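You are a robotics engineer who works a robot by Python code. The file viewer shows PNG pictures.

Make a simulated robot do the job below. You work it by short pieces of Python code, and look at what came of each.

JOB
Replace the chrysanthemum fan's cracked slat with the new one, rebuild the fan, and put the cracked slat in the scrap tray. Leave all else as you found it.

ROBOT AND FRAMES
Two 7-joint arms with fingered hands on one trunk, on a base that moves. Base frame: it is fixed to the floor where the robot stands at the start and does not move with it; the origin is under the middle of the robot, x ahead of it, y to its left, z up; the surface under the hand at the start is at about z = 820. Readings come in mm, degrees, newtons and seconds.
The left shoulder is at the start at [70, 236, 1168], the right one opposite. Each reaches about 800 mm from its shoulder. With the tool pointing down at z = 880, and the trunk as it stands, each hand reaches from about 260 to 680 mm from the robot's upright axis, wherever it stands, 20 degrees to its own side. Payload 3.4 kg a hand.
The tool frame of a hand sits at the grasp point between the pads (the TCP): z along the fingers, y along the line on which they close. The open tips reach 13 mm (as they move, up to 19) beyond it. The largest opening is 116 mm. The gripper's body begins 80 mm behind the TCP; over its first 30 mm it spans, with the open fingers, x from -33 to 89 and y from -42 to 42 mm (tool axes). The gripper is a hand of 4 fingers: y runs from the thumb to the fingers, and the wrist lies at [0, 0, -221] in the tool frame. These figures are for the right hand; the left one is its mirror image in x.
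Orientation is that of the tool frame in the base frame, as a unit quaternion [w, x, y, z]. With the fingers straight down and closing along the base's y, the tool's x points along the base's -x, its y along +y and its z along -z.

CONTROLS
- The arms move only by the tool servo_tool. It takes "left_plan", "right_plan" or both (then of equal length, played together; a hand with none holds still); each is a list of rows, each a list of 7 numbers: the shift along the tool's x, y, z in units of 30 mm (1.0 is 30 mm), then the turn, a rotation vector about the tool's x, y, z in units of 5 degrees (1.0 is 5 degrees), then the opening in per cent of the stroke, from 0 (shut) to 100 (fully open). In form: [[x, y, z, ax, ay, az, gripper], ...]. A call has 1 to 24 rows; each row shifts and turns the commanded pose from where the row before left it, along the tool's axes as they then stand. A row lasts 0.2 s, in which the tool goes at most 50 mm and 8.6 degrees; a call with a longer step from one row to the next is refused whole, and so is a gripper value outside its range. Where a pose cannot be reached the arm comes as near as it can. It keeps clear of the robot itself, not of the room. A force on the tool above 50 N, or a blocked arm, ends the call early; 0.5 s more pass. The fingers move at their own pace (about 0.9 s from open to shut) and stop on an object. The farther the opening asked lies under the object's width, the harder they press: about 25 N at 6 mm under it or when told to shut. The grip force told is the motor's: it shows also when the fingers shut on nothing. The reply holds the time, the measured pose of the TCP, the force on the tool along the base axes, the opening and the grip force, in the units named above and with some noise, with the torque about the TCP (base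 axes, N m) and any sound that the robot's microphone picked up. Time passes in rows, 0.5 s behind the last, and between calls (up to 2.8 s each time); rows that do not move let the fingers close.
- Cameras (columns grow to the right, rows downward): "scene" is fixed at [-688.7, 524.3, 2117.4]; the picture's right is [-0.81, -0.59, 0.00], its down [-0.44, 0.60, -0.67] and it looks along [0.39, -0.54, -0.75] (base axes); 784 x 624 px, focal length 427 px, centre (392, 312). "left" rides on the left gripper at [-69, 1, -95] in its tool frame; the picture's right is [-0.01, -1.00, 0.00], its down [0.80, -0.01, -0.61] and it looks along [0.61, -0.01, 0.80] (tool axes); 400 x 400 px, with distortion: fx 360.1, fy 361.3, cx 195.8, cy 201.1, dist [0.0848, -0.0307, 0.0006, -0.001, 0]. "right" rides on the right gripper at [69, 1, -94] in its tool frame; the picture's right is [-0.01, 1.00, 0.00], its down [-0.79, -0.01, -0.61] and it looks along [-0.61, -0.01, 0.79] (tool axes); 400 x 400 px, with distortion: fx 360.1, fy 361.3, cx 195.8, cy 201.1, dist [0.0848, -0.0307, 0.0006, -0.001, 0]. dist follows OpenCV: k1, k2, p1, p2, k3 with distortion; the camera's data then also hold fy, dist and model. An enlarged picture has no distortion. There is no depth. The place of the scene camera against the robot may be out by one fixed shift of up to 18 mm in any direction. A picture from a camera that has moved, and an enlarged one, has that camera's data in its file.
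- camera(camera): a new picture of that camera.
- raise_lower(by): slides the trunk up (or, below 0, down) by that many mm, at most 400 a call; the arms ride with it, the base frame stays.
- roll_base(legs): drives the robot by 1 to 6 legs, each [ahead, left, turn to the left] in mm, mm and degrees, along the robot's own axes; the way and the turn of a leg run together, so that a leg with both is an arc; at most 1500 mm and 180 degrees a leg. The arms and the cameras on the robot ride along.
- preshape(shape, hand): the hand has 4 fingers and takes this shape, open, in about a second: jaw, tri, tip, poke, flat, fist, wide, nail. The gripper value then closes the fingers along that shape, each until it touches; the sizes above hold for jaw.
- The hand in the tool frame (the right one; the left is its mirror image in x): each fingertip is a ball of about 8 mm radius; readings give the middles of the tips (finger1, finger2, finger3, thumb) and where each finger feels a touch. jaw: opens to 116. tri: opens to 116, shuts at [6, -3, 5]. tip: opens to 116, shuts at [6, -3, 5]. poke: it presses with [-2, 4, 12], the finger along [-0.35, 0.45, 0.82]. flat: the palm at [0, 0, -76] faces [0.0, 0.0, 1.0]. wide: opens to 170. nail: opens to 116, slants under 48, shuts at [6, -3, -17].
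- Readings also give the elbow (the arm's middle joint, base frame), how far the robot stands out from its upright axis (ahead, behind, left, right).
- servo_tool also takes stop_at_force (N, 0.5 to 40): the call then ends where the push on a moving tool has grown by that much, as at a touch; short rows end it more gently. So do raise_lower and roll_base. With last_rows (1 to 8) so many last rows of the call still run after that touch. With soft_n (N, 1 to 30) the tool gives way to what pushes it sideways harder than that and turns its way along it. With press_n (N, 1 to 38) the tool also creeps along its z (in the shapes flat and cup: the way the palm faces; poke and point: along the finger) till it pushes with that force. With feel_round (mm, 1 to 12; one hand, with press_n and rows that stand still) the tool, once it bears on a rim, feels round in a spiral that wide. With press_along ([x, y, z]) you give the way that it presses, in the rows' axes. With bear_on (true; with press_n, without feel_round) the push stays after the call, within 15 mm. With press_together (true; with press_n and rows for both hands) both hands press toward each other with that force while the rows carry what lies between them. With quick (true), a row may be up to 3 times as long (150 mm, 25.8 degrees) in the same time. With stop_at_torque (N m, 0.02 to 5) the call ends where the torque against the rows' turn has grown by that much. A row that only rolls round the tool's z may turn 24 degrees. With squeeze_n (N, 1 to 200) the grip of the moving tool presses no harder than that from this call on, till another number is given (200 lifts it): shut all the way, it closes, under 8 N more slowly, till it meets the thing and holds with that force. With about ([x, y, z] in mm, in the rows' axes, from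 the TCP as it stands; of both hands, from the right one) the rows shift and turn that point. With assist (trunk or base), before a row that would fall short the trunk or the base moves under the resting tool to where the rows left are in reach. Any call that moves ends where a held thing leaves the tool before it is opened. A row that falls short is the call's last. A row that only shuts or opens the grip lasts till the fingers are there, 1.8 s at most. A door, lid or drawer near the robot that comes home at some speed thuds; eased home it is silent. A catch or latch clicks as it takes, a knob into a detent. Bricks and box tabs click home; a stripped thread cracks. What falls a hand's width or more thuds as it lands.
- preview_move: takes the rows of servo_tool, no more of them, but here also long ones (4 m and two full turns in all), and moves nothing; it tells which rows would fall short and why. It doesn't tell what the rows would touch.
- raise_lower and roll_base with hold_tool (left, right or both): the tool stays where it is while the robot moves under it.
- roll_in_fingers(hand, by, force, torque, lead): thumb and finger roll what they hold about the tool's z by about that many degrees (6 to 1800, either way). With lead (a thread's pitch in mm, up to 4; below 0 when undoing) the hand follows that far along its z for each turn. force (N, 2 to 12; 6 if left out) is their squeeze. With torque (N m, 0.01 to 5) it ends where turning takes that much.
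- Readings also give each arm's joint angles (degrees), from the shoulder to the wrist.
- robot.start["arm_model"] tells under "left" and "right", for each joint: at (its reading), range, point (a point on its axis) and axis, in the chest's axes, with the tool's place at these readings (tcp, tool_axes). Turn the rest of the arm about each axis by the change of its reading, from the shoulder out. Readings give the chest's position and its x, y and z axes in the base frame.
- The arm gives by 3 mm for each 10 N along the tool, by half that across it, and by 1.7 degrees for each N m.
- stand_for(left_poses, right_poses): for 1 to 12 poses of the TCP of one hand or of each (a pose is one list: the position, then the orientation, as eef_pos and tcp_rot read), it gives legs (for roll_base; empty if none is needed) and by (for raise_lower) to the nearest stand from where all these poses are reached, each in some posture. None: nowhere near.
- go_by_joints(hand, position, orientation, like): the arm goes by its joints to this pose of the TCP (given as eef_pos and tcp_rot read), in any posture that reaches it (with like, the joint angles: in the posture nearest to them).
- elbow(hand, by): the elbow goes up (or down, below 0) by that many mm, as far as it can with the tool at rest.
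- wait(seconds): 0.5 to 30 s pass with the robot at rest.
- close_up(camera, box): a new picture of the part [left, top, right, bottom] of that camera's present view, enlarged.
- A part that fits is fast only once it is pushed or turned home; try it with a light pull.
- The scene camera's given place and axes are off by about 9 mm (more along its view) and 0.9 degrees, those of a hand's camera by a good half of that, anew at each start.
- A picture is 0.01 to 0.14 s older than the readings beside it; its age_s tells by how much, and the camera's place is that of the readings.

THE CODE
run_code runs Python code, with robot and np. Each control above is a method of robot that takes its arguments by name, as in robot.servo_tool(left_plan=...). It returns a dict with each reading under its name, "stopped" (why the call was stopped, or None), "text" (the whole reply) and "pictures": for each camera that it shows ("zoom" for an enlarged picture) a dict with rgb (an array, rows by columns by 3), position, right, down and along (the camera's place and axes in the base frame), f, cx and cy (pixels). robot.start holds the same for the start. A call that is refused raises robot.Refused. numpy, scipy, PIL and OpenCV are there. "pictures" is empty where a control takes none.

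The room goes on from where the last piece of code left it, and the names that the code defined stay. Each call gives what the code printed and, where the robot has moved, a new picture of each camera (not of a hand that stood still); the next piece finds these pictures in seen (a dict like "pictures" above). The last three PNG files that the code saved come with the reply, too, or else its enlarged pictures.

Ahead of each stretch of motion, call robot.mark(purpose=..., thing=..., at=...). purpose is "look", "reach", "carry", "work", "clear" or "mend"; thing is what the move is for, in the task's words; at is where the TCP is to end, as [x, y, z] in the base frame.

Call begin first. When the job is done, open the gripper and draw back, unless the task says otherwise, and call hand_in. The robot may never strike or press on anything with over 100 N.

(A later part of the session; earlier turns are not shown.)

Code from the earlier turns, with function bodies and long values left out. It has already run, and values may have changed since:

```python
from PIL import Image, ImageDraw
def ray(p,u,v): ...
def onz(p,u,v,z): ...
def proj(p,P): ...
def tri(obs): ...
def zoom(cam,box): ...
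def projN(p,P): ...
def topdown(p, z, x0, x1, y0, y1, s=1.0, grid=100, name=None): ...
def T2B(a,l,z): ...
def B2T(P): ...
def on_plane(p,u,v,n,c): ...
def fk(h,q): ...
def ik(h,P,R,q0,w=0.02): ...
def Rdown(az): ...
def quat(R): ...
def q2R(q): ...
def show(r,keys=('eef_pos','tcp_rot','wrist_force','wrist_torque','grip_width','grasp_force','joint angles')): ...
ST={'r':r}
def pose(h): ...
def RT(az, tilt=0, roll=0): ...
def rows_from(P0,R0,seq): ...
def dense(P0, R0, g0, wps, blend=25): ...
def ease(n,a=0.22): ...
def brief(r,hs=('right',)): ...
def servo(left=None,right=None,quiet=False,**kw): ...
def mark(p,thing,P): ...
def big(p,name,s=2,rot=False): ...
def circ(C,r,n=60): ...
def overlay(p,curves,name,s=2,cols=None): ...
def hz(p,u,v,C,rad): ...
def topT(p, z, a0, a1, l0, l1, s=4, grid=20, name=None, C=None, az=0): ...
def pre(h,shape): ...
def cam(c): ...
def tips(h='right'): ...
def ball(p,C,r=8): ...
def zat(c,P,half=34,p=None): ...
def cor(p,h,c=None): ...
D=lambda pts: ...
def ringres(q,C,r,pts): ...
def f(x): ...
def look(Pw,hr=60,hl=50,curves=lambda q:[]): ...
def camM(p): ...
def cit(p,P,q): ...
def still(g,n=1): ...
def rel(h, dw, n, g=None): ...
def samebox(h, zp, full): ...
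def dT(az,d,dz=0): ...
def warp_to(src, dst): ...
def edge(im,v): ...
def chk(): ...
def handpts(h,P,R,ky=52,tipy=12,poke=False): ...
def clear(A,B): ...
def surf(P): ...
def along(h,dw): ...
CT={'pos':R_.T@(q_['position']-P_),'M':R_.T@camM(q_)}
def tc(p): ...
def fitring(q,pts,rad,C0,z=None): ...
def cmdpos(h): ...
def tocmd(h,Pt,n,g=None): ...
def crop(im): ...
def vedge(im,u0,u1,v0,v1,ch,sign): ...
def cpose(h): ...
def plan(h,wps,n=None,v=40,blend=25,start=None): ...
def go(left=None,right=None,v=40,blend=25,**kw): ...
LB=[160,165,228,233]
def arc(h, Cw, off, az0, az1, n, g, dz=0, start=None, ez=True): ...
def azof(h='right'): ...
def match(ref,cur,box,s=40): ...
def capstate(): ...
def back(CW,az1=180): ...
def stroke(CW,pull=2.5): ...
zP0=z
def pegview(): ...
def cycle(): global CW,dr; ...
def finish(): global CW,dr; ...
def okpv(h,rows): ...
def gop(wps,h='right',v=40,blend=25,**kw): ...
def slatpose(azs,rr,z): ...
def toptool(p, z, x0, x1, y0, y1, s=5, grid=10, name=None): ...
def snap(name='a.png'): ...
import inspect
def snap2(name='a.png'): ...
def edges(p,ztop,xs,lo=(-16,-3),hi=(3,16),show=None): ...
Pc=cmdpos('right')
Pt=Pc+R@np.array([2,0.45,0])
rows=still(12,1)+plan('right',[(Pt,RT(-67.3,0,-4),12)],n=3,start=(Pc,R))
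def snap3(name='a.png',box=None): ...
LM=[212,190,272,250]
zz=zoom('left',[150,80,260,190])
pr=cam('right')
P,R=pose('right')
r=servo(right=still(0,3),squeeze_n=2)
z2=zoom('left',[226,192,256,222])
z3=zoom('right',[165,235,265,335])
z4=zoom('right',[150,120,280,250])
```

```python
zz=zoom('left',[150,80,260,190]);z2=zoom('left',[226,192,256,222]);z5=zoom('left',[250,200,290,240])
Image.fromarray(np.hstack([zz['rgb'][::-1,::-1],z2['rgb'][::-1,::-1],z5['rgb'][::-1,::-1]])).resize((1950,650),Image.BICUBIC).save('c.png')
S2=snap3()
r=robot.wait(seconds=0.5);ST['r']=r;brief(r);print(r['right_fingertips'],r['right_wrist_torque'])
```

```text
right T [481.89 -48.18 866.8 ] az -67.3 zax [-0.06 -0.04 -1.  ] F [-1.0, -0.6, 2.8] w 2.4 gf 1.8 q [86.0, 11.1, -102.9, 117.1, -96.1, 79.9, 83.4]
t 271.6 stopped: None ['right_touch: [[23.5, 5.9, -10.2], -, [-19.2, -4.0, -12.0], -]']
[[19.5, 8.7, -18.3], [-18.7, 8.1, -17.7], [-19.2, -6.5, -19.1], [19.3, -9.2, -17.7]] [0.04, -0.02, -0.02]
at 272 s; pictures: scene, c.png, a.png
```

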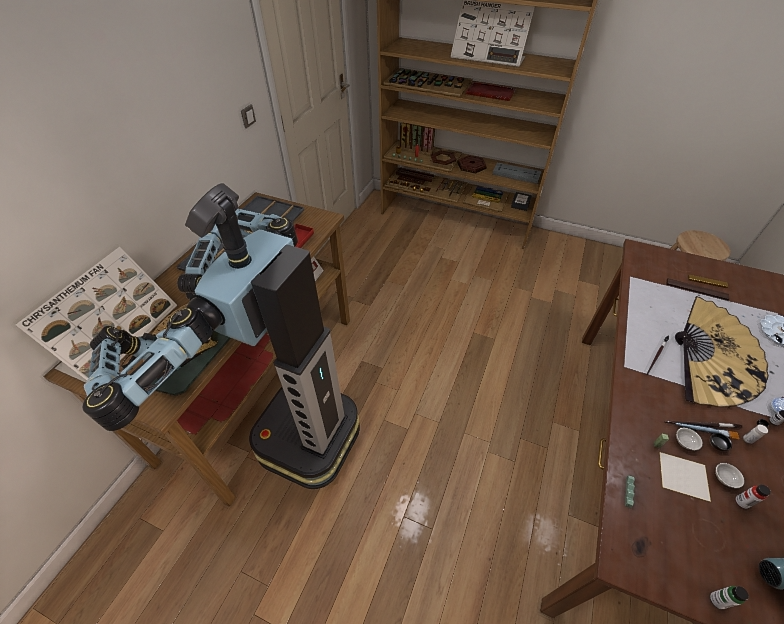

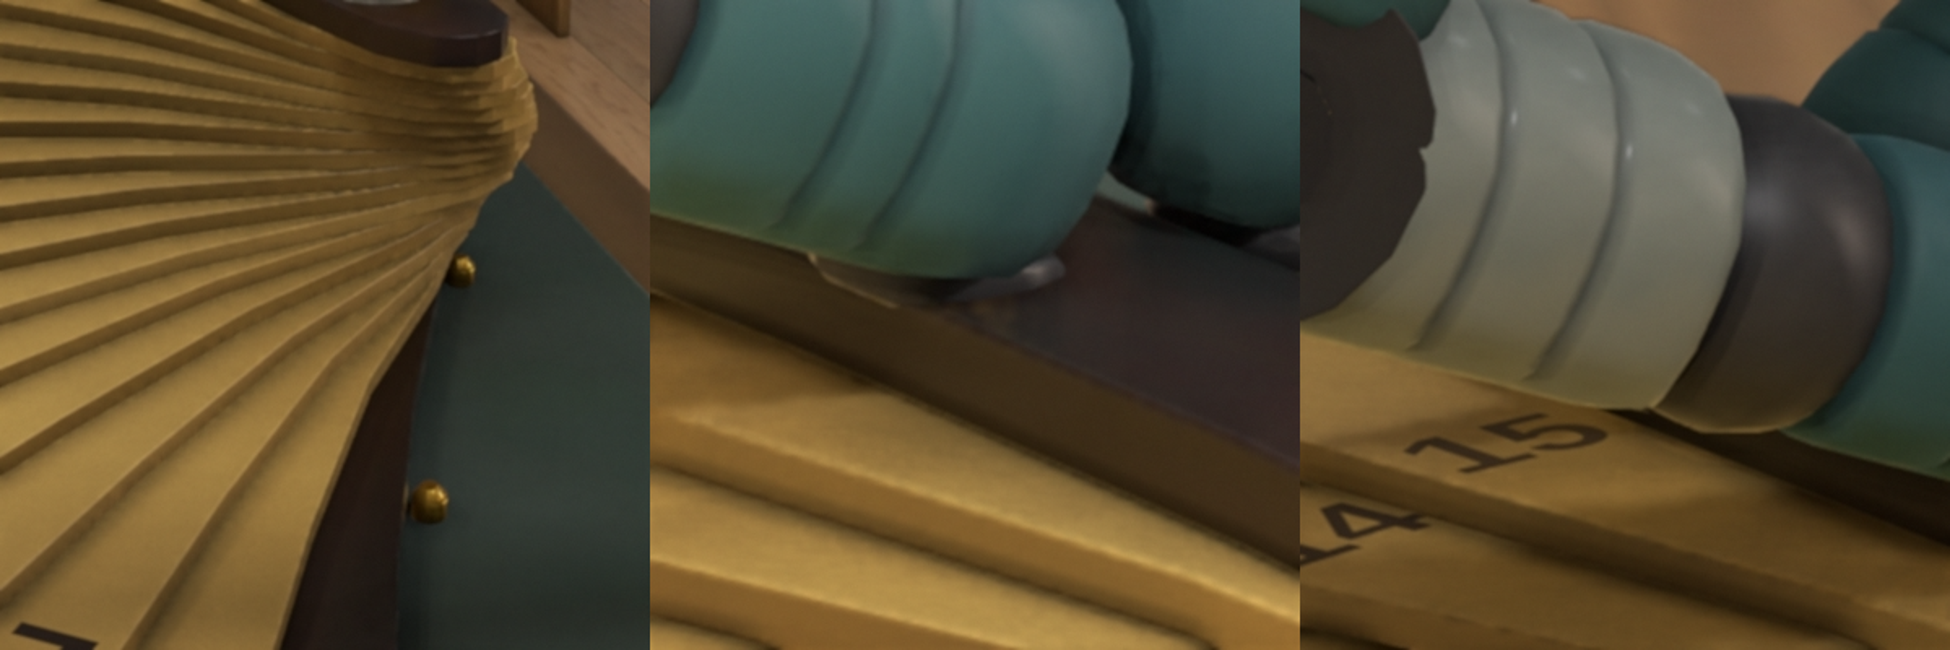

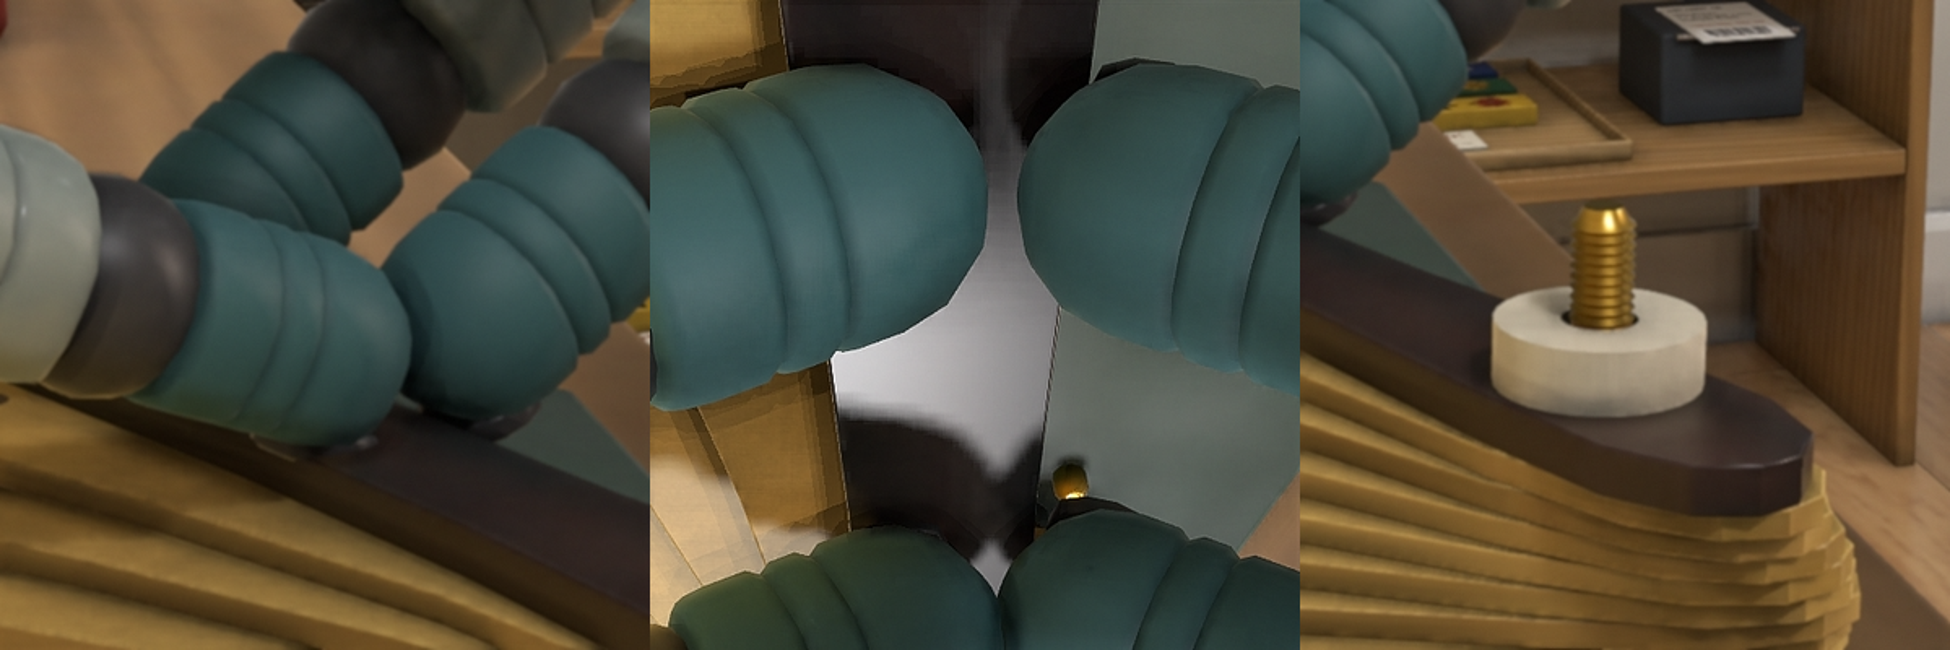

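```python
P,R=pose('right');Pc=cmdpos('right');print(B2T(Pc))
Pt=Pc+RT(-67.3)@np.array([23,-0.8,0]);Pt[2]=867.5
mark('mend','top guard with washer',Pt)
rows=still(15,1)+rel('right',[0,0,2.5],1,15)+plan('right',[(Pt,RT(-67.3),15)],n=3,start=(Pc+[0,0,2.5],R))
for q in rows:q[6]=15.
r=servo(right=rows,squeeze_n=5)
pr=cam('right');P,R=pose('right')
print(edges(pr,877.3,[45,35,-5,-10,-60,-75],lo=(-13,-3),hi=(3,12)))
toptool(pr,P[2]-877.3,-110,50,-40,40,s=6,grid=10,name='b.png')
LM=[220,195,280,255];S3=snap3()
```

```text
[482.25 -47.69 864.82]
right T [493.2  -68.64 867.6 ] az -67.1 zax [-0.  0. -1.] F [0.2, 0.1, -0.5] w 17.4 gf 0.1 q [87.5, 16.3, -104.1, 122.5, -100.2, 78.8, 84.2]
t 278.0 stopped: None ["right joints allow a turn about the tool's z of: [90.0, -250.0]"]
[(45, np.float64(-12.9), np.float64(9.7), np.float64(-1.6), np.float64(22.6)), (35, np.float64(-12.9), np.float64(9.0), np.float64(-1.95), np.float64(21.9)), (-5, np.float64(-10.5), np.float64(6.9), np.float64(-1.8), np.float64(17.4)), (-10, np.float64(-10.2), np.float64(6.6), np.float64(-1.8), np.float64(16.8)), (-60, np.float64(-9.1), np.float64(5.6), np.float64(-1.75), np.float64(14.7)), (-75, np.float64(-9.5), np.float64(10.7), np.float64(0.6), np.float64(20.2))]
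at 278 s; pictures: scene, right, b.png, a.png
```

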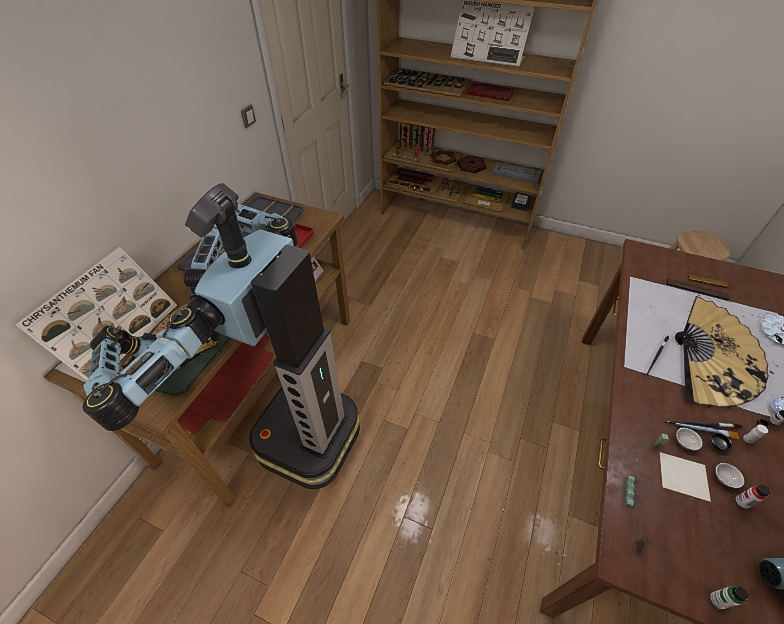

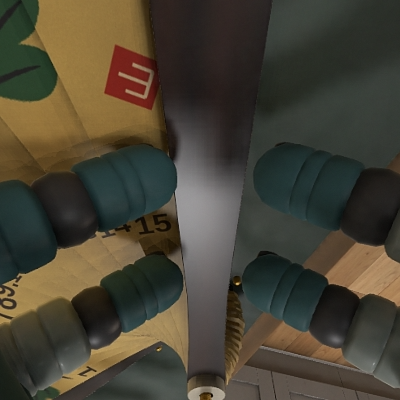

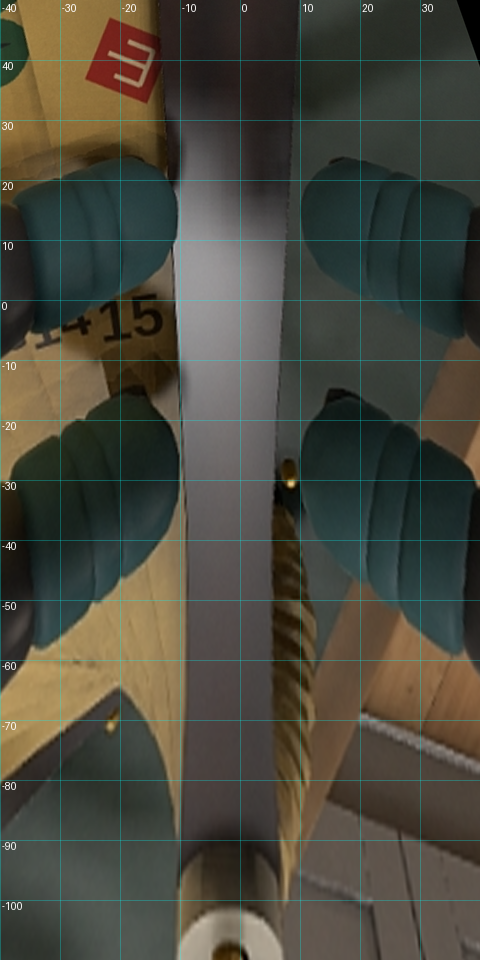

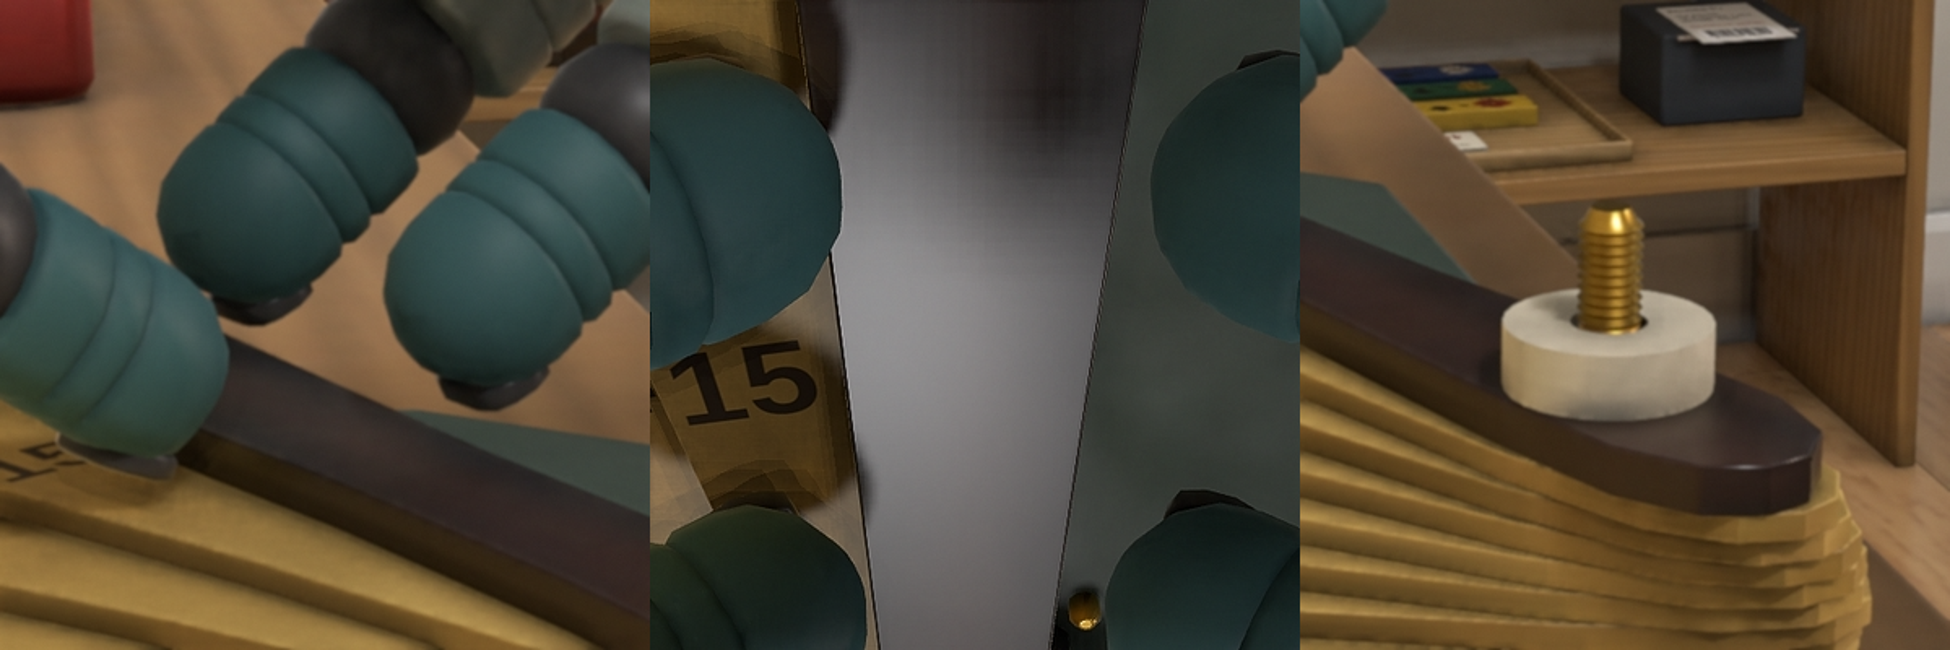

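```python
P,R=pose('right');Pc=cmdpos('right')
Pt=Pc.copy();Pt[2]=863.6
mark('reach','top guard with washer',Pt)
r=servo(right=tocmd('right',Pt,2,15))
r=servo(right=still(15,3),press_n=4.5)
print(r['right_fingertips'],B2T(cmdpos('right')))
S4=snap3('b.png')
r=servo(right=still(1.5,3),press_n=4.5,squeeze_n=5)
print(r['right_fingertips'],r['right_wrist_torque'],B2T(cmdpos('right')))
S5=snap3()
```

```text
right T [492.78 -68.24 864.7 ] az -67.2 zax [ 0. -0. -1.] F [-0.2, -0.4, 3.8] w 17.7 gf 0.1 q [87.2, 16.3, -104.5, 122.3, -100.6, 78.6, 84.2]
t 278.8 stopped: None ["right joints allow a turn about the tool's z of: [90.0, -250.0]"]
right T [492.75 -67.93 864.4 ] az -67.2 zax [ 0. -0. -1.] F [0.3, 0.4, 2.2] w 17.8 gf 0.0 q [87.2, 16.2, -104.5, 122.2, -100.7, 78.6, 84.2]
t 279.9 stopped: None ['right_touch: [-, -, [-18.7, -14.3, -9.2], [19.6, -14.3, -9.9]]', "right joints allow a turn about the tool's z of: [90.0, -250.0]"]
[[19.9, 17.2, -16.6], [-18.8, 16.0, -17.9], [-18.8, -15.9, -17.5], [19.6, -16.6, -18.3]] [492.76 -68.71 863.17]
right T [493.31 -69.08 864.4 ] az -67.2 zax [-0.01 -0.   -1.  ] F [0.0, -0.9, 7.0] w 6.8 gf 4.8 q [87.1, 16.4, -104.6, 122.3, -100.6, 78.5, 84.0]
t 284.1 stopped: None ["right joints allow a turn about the tool's z of: [90.0, -250.0]"]
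[[19.3, 6.5, -18.4], [-18.2, 9.9, -18.5], [-19.3, -8.6, -18.4], [19.3, -11.9, -18.3]] [0.19, 0.04, -0.02] [492.71 -69.05 864.11]
at 285 s; pictures: scene, right, b.png, a.png
```

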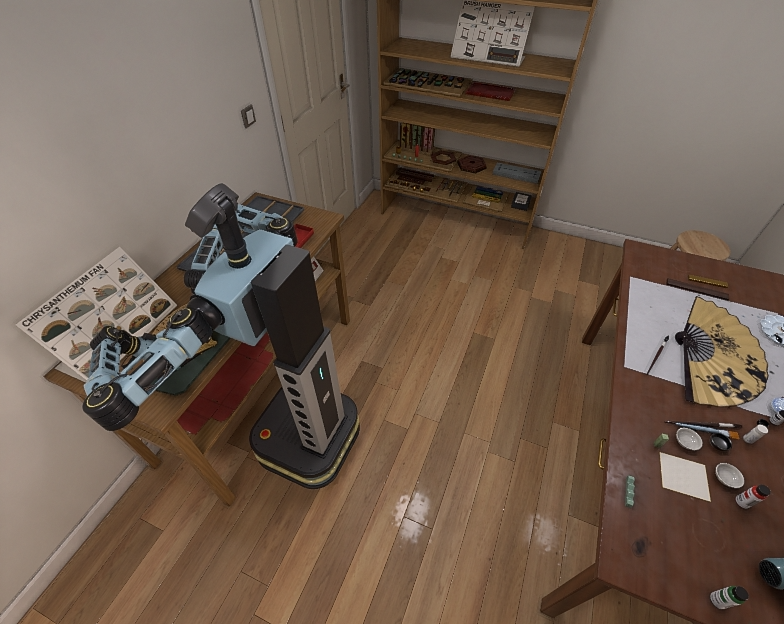

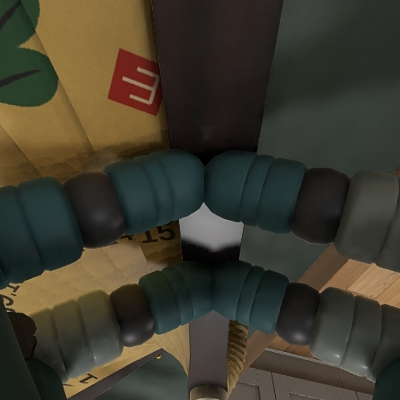

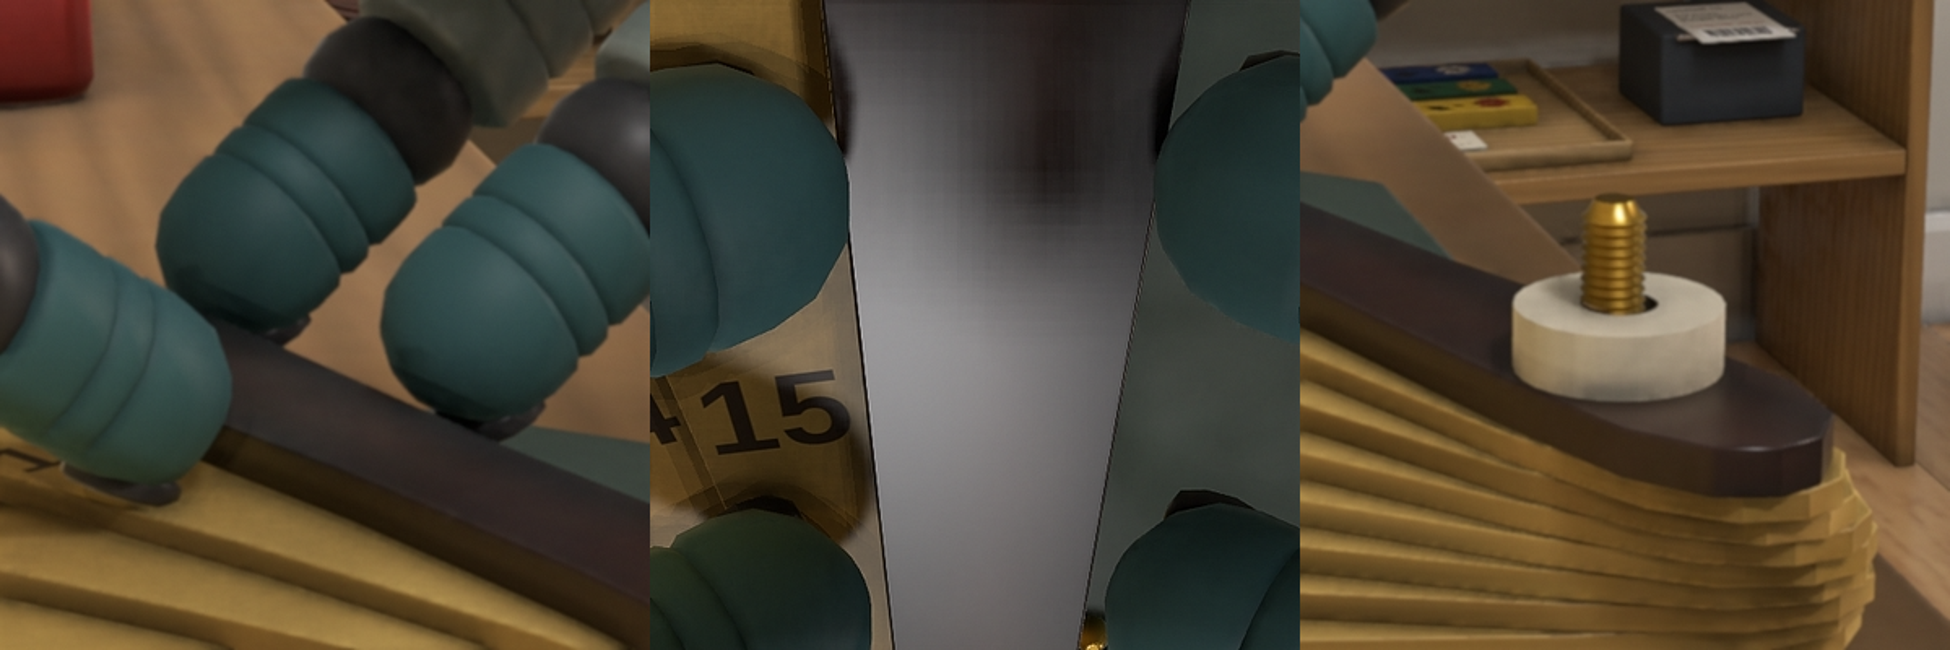

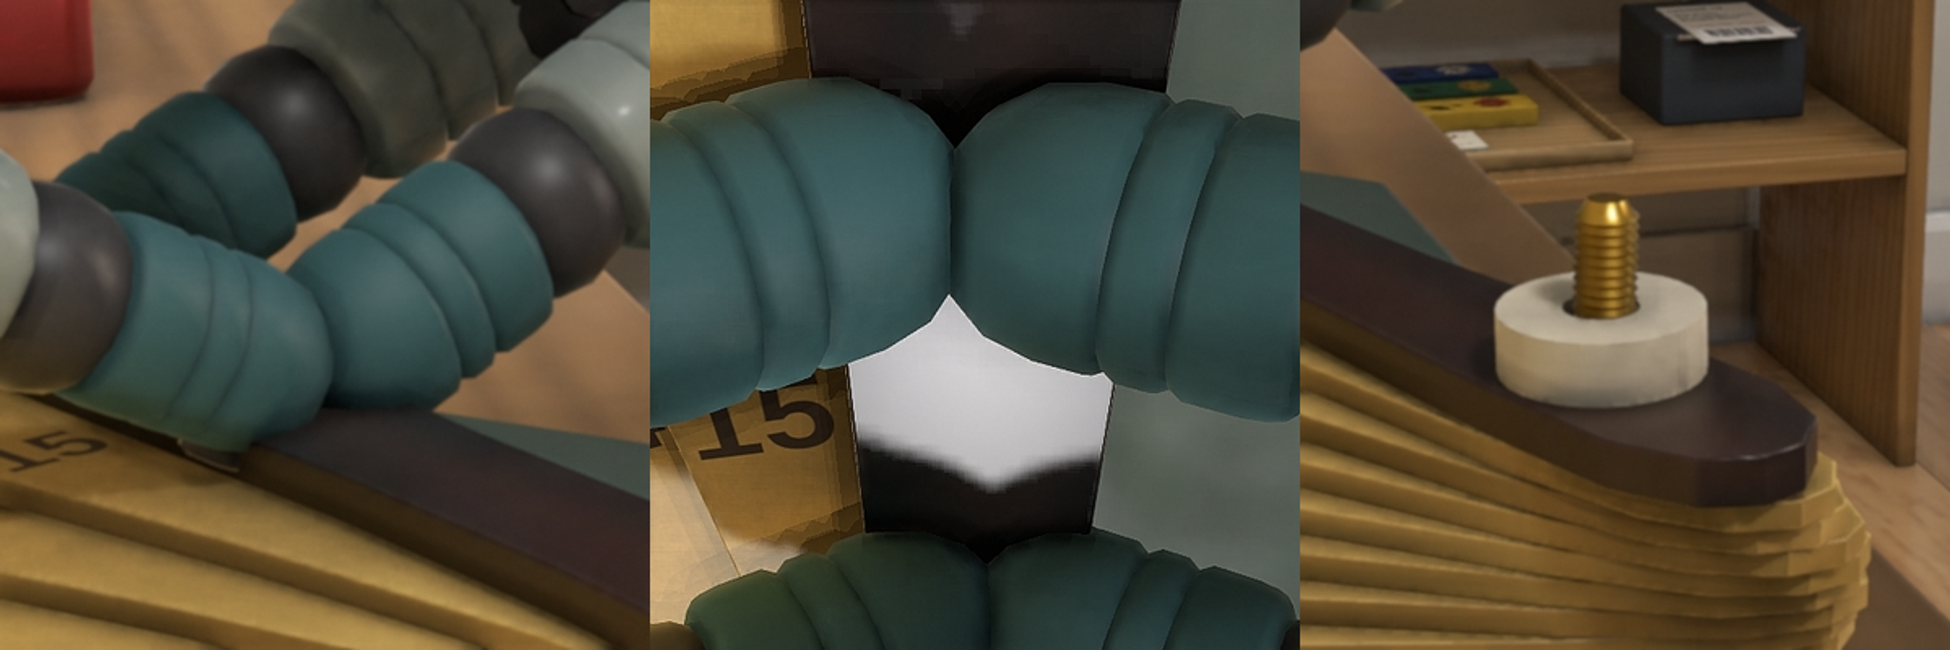

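```python
Pc=cmdpos('right')
mark('carry','top guard with washer',Pc+[0,0,30])
r=servo(right=rel('right',[0,0,8],1))
print(r['right_fingertips'],r['right_wrist_torque'])
S6=snap3()
```

```text
right T [493.12 -69.95 871.6 ] az -67.2 zax [-0. -0. -1.] F [0.5, 0.0, -0.6] w 0.1 gf 5.0 q [87.8, 16.6, -103.7, 122.9, -99.6, 79.2, 84.2]
t 285.7 stopped: None ["right joints allow a turn about the tool's z of: [90.0, -250.0]"]
[[19.1, 2.7, -18.3], [-19.9, 5.3, -19.4], [-18.4, -4.5, -18.6], [20.0, -9.0, -18.8]] [-0.03, 0.03, 0.05]
at 286 s; pictures: scene, right, a.png
```

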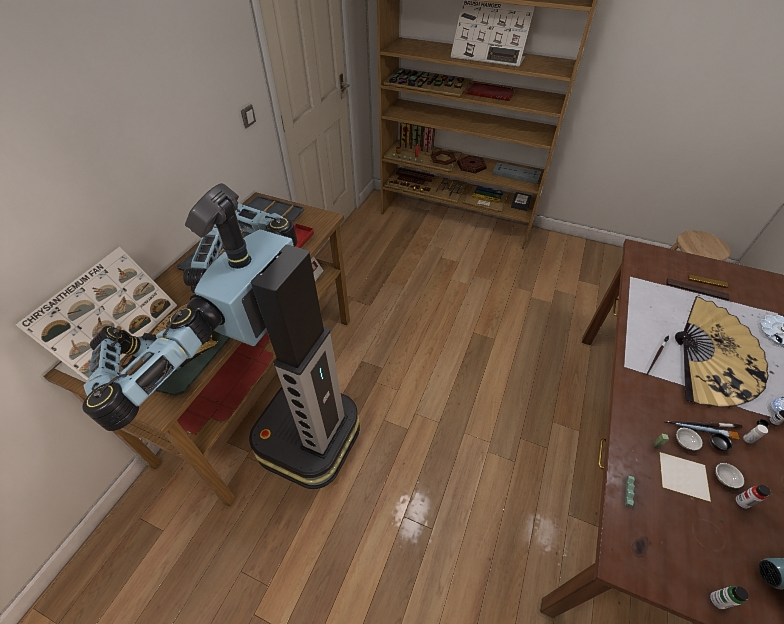

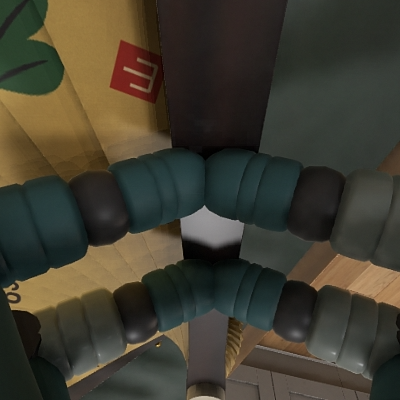

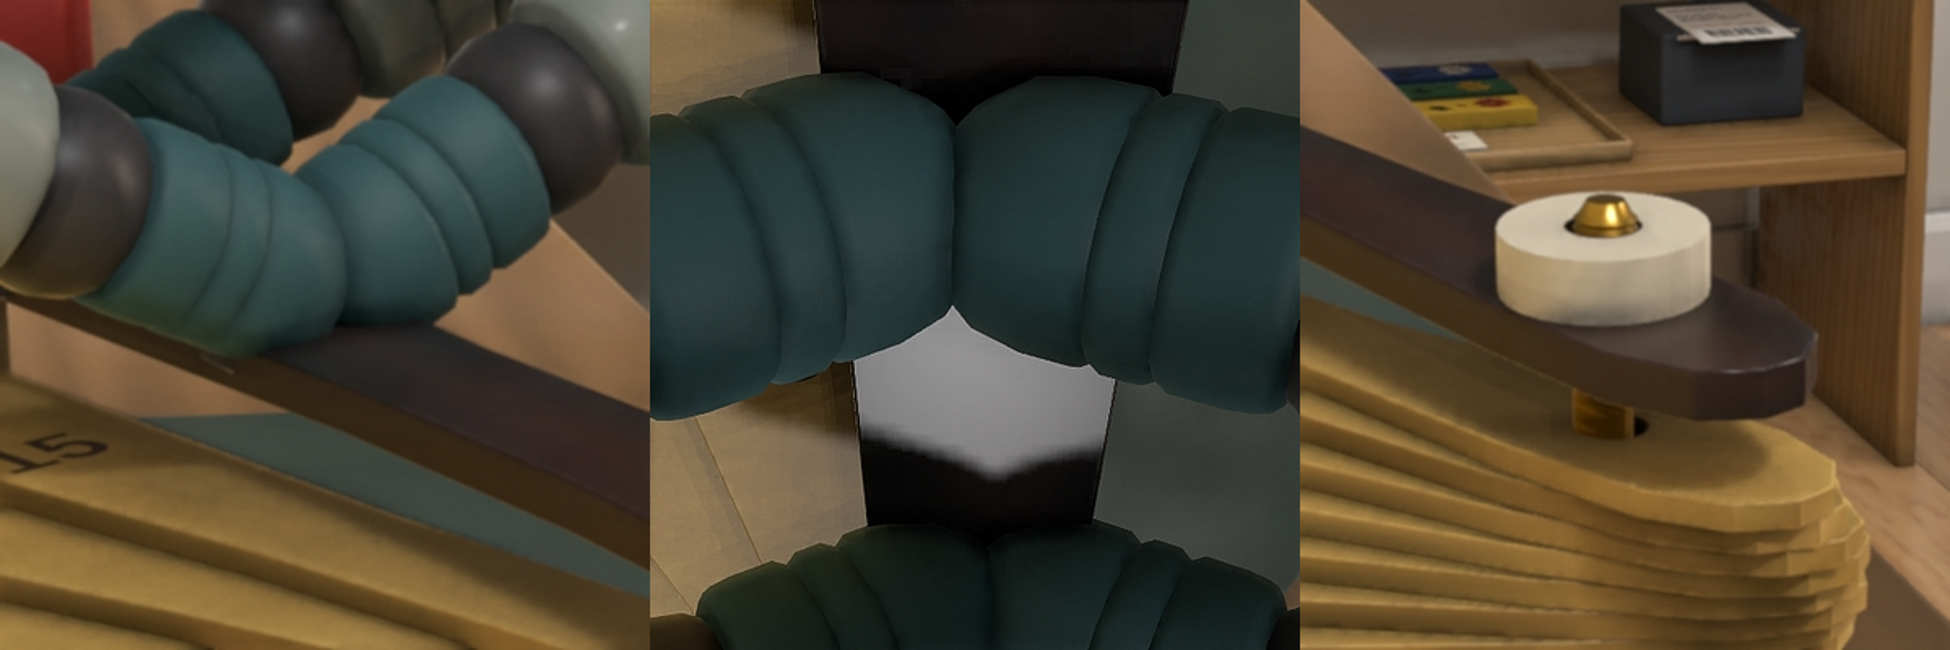

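```python
REC={}
REC['guard']=dict(P=cmdpos('right'),R=pose('right')[1],pr=cam('right'),zl=zoom('left',LB))
Pc=cmdpos('right');R=pose('right')[1]
Pt=T2B(735,-305,885)
mark('carry','top guard with washer',T2B(735,-305,835))
r=servo(right=rel('right',[0,0,24],3))
S7=snap3('b.png')
if not r['stopped']:
    Pc=cmdpos('right')
    r=gop([(Pc+[0,0,22],RT(-67.2),1.5),(T2B(640,-225,918),RT(-30),1.5),(Pt,RT(0),1.5)],v=22,blend=40)
print(r['right_fingertips'])
```

```text
right T [493.94 -68.09 894.6 ] az -67.2 zax [-0. -0. -1.] F [0.1, -0.5, 0.0] w 0.1 gf 5.5 q [89.9, 17.1, -100.5, 123.9, -96.0, 81.4, 84.1]
t 286.8 stopped: None ["right joints allow a turn about the tool's z of: [90.0, -250.0]"]
right T [ 734.21 -306.55  886.5 ] az -0.2 zax [ 0.  0. -1.] F [0.4, 0.5, 0.2] w 0.1 gf 4.9 q [89.0, 45.5, -100.1, 88.3, -90.5, 79.0, -47.4]
t 291.8 stopped: None ["right joints allow a turn about the tool's z of: [220.0, -120.0]"]
[[19.1, 3.2, -18.1], [-19.1, 4.8, -18.6], [-19.5, -4.4, -18.2], [19.3, -8.6, -17.6]]
at 292 s; pictures: scene, right, b.png
```

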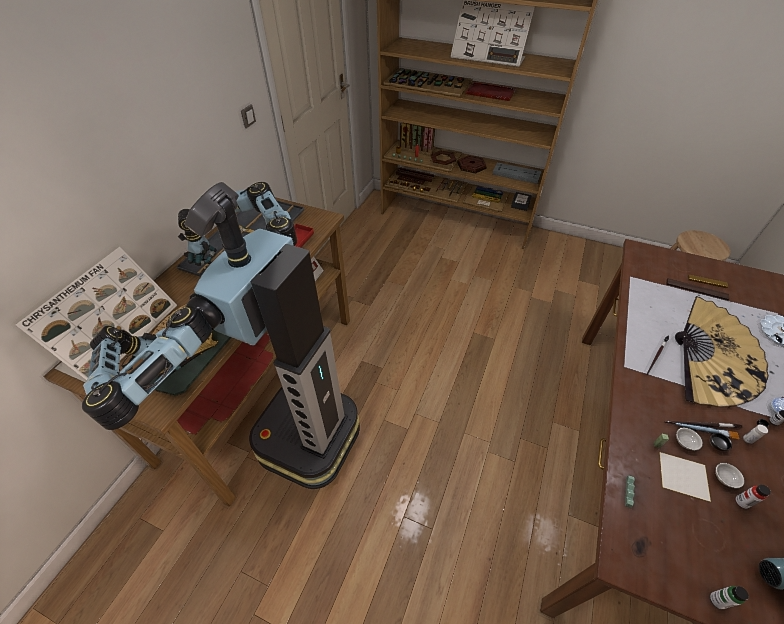

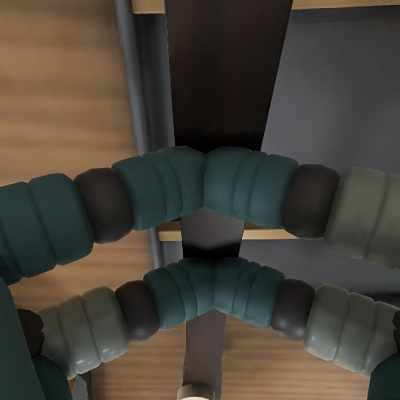

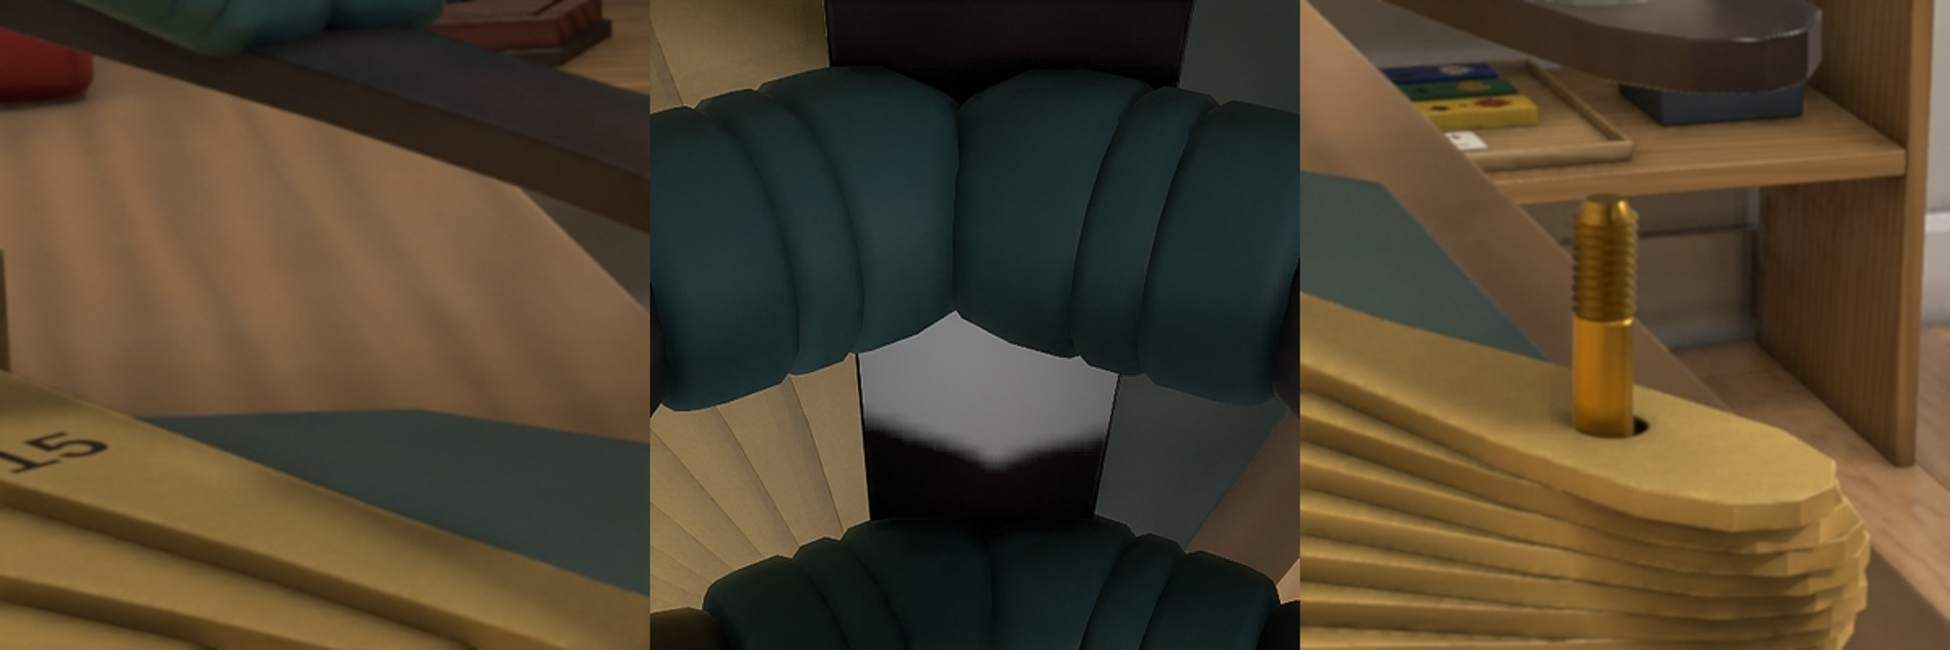

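```python
pA=cam('right');PA=pose('right')
zA=[zoom('right',[280,0,340,60]),zoom('right',[120,200,200,280])]
r=servo(right=plan('right',[(T2B(735,-307,853),RT(0),1.5)],v=14))
pB=cam('right');PB=pose('right')
Image.fromarray(np.hstack([np.array(big(pA,None,2.4)),np.array(big(pB,None,2.4))])).save('a.png')
```

```text
right T [ 733.71 -307.87  853.4 ] az -0.3 zax [ 0.  0. -1.] F [0.0, 1.0, -0.8] w 0.1 gf 5.2 q [86.4, 44.6, -101.2, 86.5, -91.9, 76.0, -47.8]
t 292.9 stopped: None ["right joints allow a turn about the tool's z of: [220.0, -120.0]"]
at 293 s; pictures: scene, right, a.png
```

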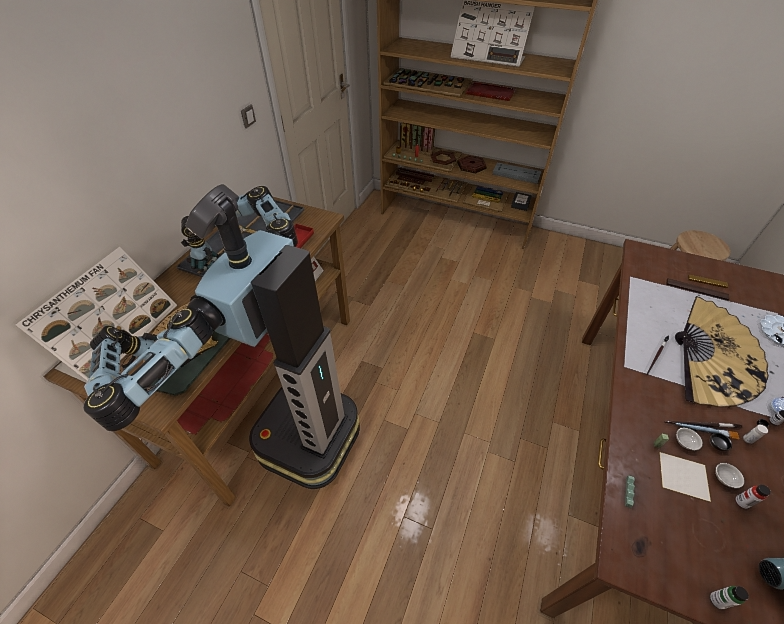

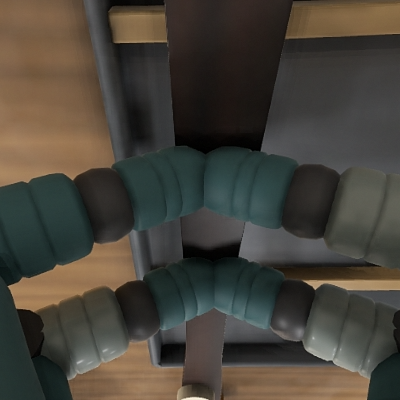

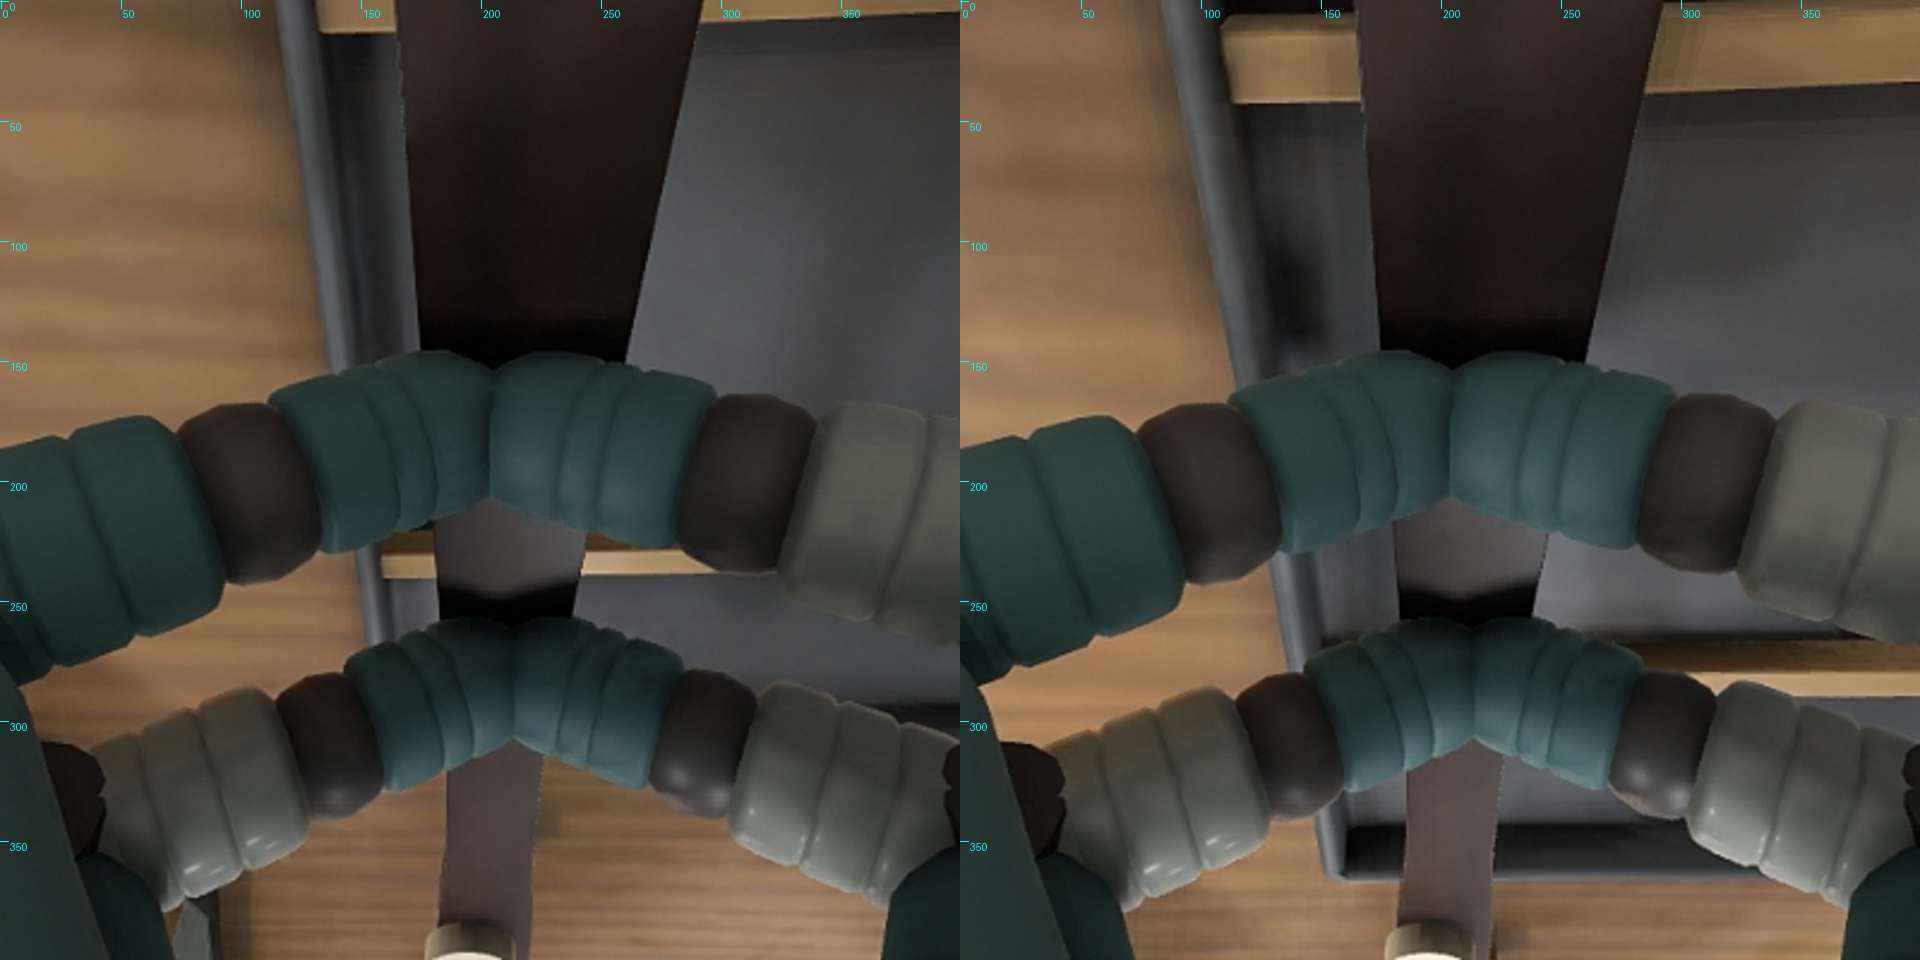

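```python
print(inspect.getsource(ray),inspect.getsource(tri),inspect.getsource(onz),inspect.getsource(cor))
def wc(p,PR):
    # picture with calibrated camera in the base frame
    P,R=PR;q=dict(p);q['position']=P+R@CT['pos'];q['right'],q['down'],q['along']=(R@CT['M']).T;return q
def px(x,y,s=2.4): return (x/s-.5,y/s-.5)
def az_tri(q1,u1,q2,u2):
    A=[];b=[]
    for q,u in((q1,u1),(q2,u2)):
        d=ray(q,*u);d=d[1] if isinstance(d,tuple) else d;o=B2T(np.array(q['position'],float));d=B2T(d)
        A.append([d[2],-d[0]]);b.append(d[2]*o[0]-d[0]*o[2])
    return np.linalg.solve(A,b)
for qa,qb in((pA,pB),(wc(pA,PA),wc(pB,PB))):
    print('far near-edge',az_tri(qa,px(360,33),qb,px(340,102)),'near near-edge',az_tri(qa,px(700,574),qb,px(800,696)),'near far-edge',az_tri(qa,px(640,549),qb,px(800,671)))
    for z in(832,836,840): print(z,B2T(onz(qb,*px(340,102),z)),B2T(onz(qb,*px(340,27),z)),B2T(onz(qb,*px(800,696),z)),B2T(onz(qb,*px(800,671),z)),B2T(onz(qb,*px(273,102),z)),B2T(onz(qb,*px(940,82),z)))
toptool(pB,-14,-110,50,-40,40,s=6,grid=10,name='b.png')
```

```text
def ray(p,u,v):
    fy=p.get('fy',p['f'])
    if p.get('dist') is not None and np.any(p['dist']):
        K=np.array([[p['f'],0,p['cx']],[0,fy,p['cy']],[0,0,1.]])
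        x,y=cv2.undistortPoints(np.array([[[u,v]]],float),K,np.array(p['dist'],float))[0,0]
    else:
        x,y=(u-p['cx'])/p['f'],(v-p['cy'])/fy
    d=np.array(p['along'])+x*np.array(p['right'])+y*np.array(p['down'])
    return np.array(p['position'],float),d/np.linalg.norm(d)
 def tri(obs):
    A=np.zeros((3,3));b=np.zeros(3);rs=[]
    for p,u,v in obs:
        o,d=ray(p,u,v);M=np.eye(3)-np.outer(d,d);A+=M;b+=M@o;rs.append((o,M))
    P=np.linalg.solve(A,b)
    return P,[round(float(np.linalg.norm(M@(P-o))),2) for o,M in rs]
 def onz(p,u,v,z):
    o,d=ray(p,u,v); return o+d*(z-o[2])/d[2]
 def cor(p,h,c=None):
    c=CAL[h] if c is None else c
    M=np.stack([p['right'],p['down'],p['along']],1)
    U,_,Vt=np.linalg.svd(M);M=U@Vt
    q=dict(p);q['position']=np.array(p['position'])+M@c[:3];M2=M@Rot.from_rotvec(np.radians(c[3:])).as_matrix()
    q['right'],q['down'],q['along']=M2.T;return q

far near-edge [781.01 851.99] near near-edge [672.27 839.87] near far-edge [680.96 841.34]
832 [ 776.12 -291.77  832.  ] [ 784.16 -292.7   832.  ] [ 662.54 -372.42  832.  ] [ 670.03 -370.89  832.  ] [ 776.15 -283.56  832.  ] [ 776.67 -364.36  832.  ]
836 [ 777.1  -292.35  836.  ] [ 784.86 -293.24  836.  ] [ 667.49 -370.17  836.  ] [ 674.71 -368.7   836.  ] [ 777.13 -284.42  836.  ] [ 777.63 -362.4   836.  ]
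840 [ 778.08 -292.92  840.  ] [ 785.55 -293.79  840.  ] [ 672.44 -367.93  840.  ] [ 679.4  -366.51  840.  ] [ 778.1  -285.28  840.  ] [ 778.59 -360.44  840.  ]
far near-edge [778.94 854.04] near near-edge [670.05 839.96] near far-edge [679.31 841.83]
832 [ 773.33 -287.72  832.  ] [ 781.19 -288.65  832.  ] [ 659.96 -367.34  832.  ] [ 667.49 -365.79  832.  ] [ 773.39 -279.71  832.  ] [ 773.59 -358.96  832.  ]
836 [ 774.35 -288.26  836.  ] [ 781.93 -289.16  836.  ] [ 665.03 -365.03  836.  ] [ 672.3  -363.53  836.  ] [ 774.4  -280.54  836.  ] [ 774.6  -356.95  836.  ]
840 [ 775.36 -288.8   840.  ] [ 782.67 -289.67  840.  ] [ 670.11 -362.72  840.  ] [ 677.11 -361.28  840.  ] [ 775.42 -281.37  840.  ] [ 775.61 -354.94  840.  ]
at 293 s; pictures: b.png
```

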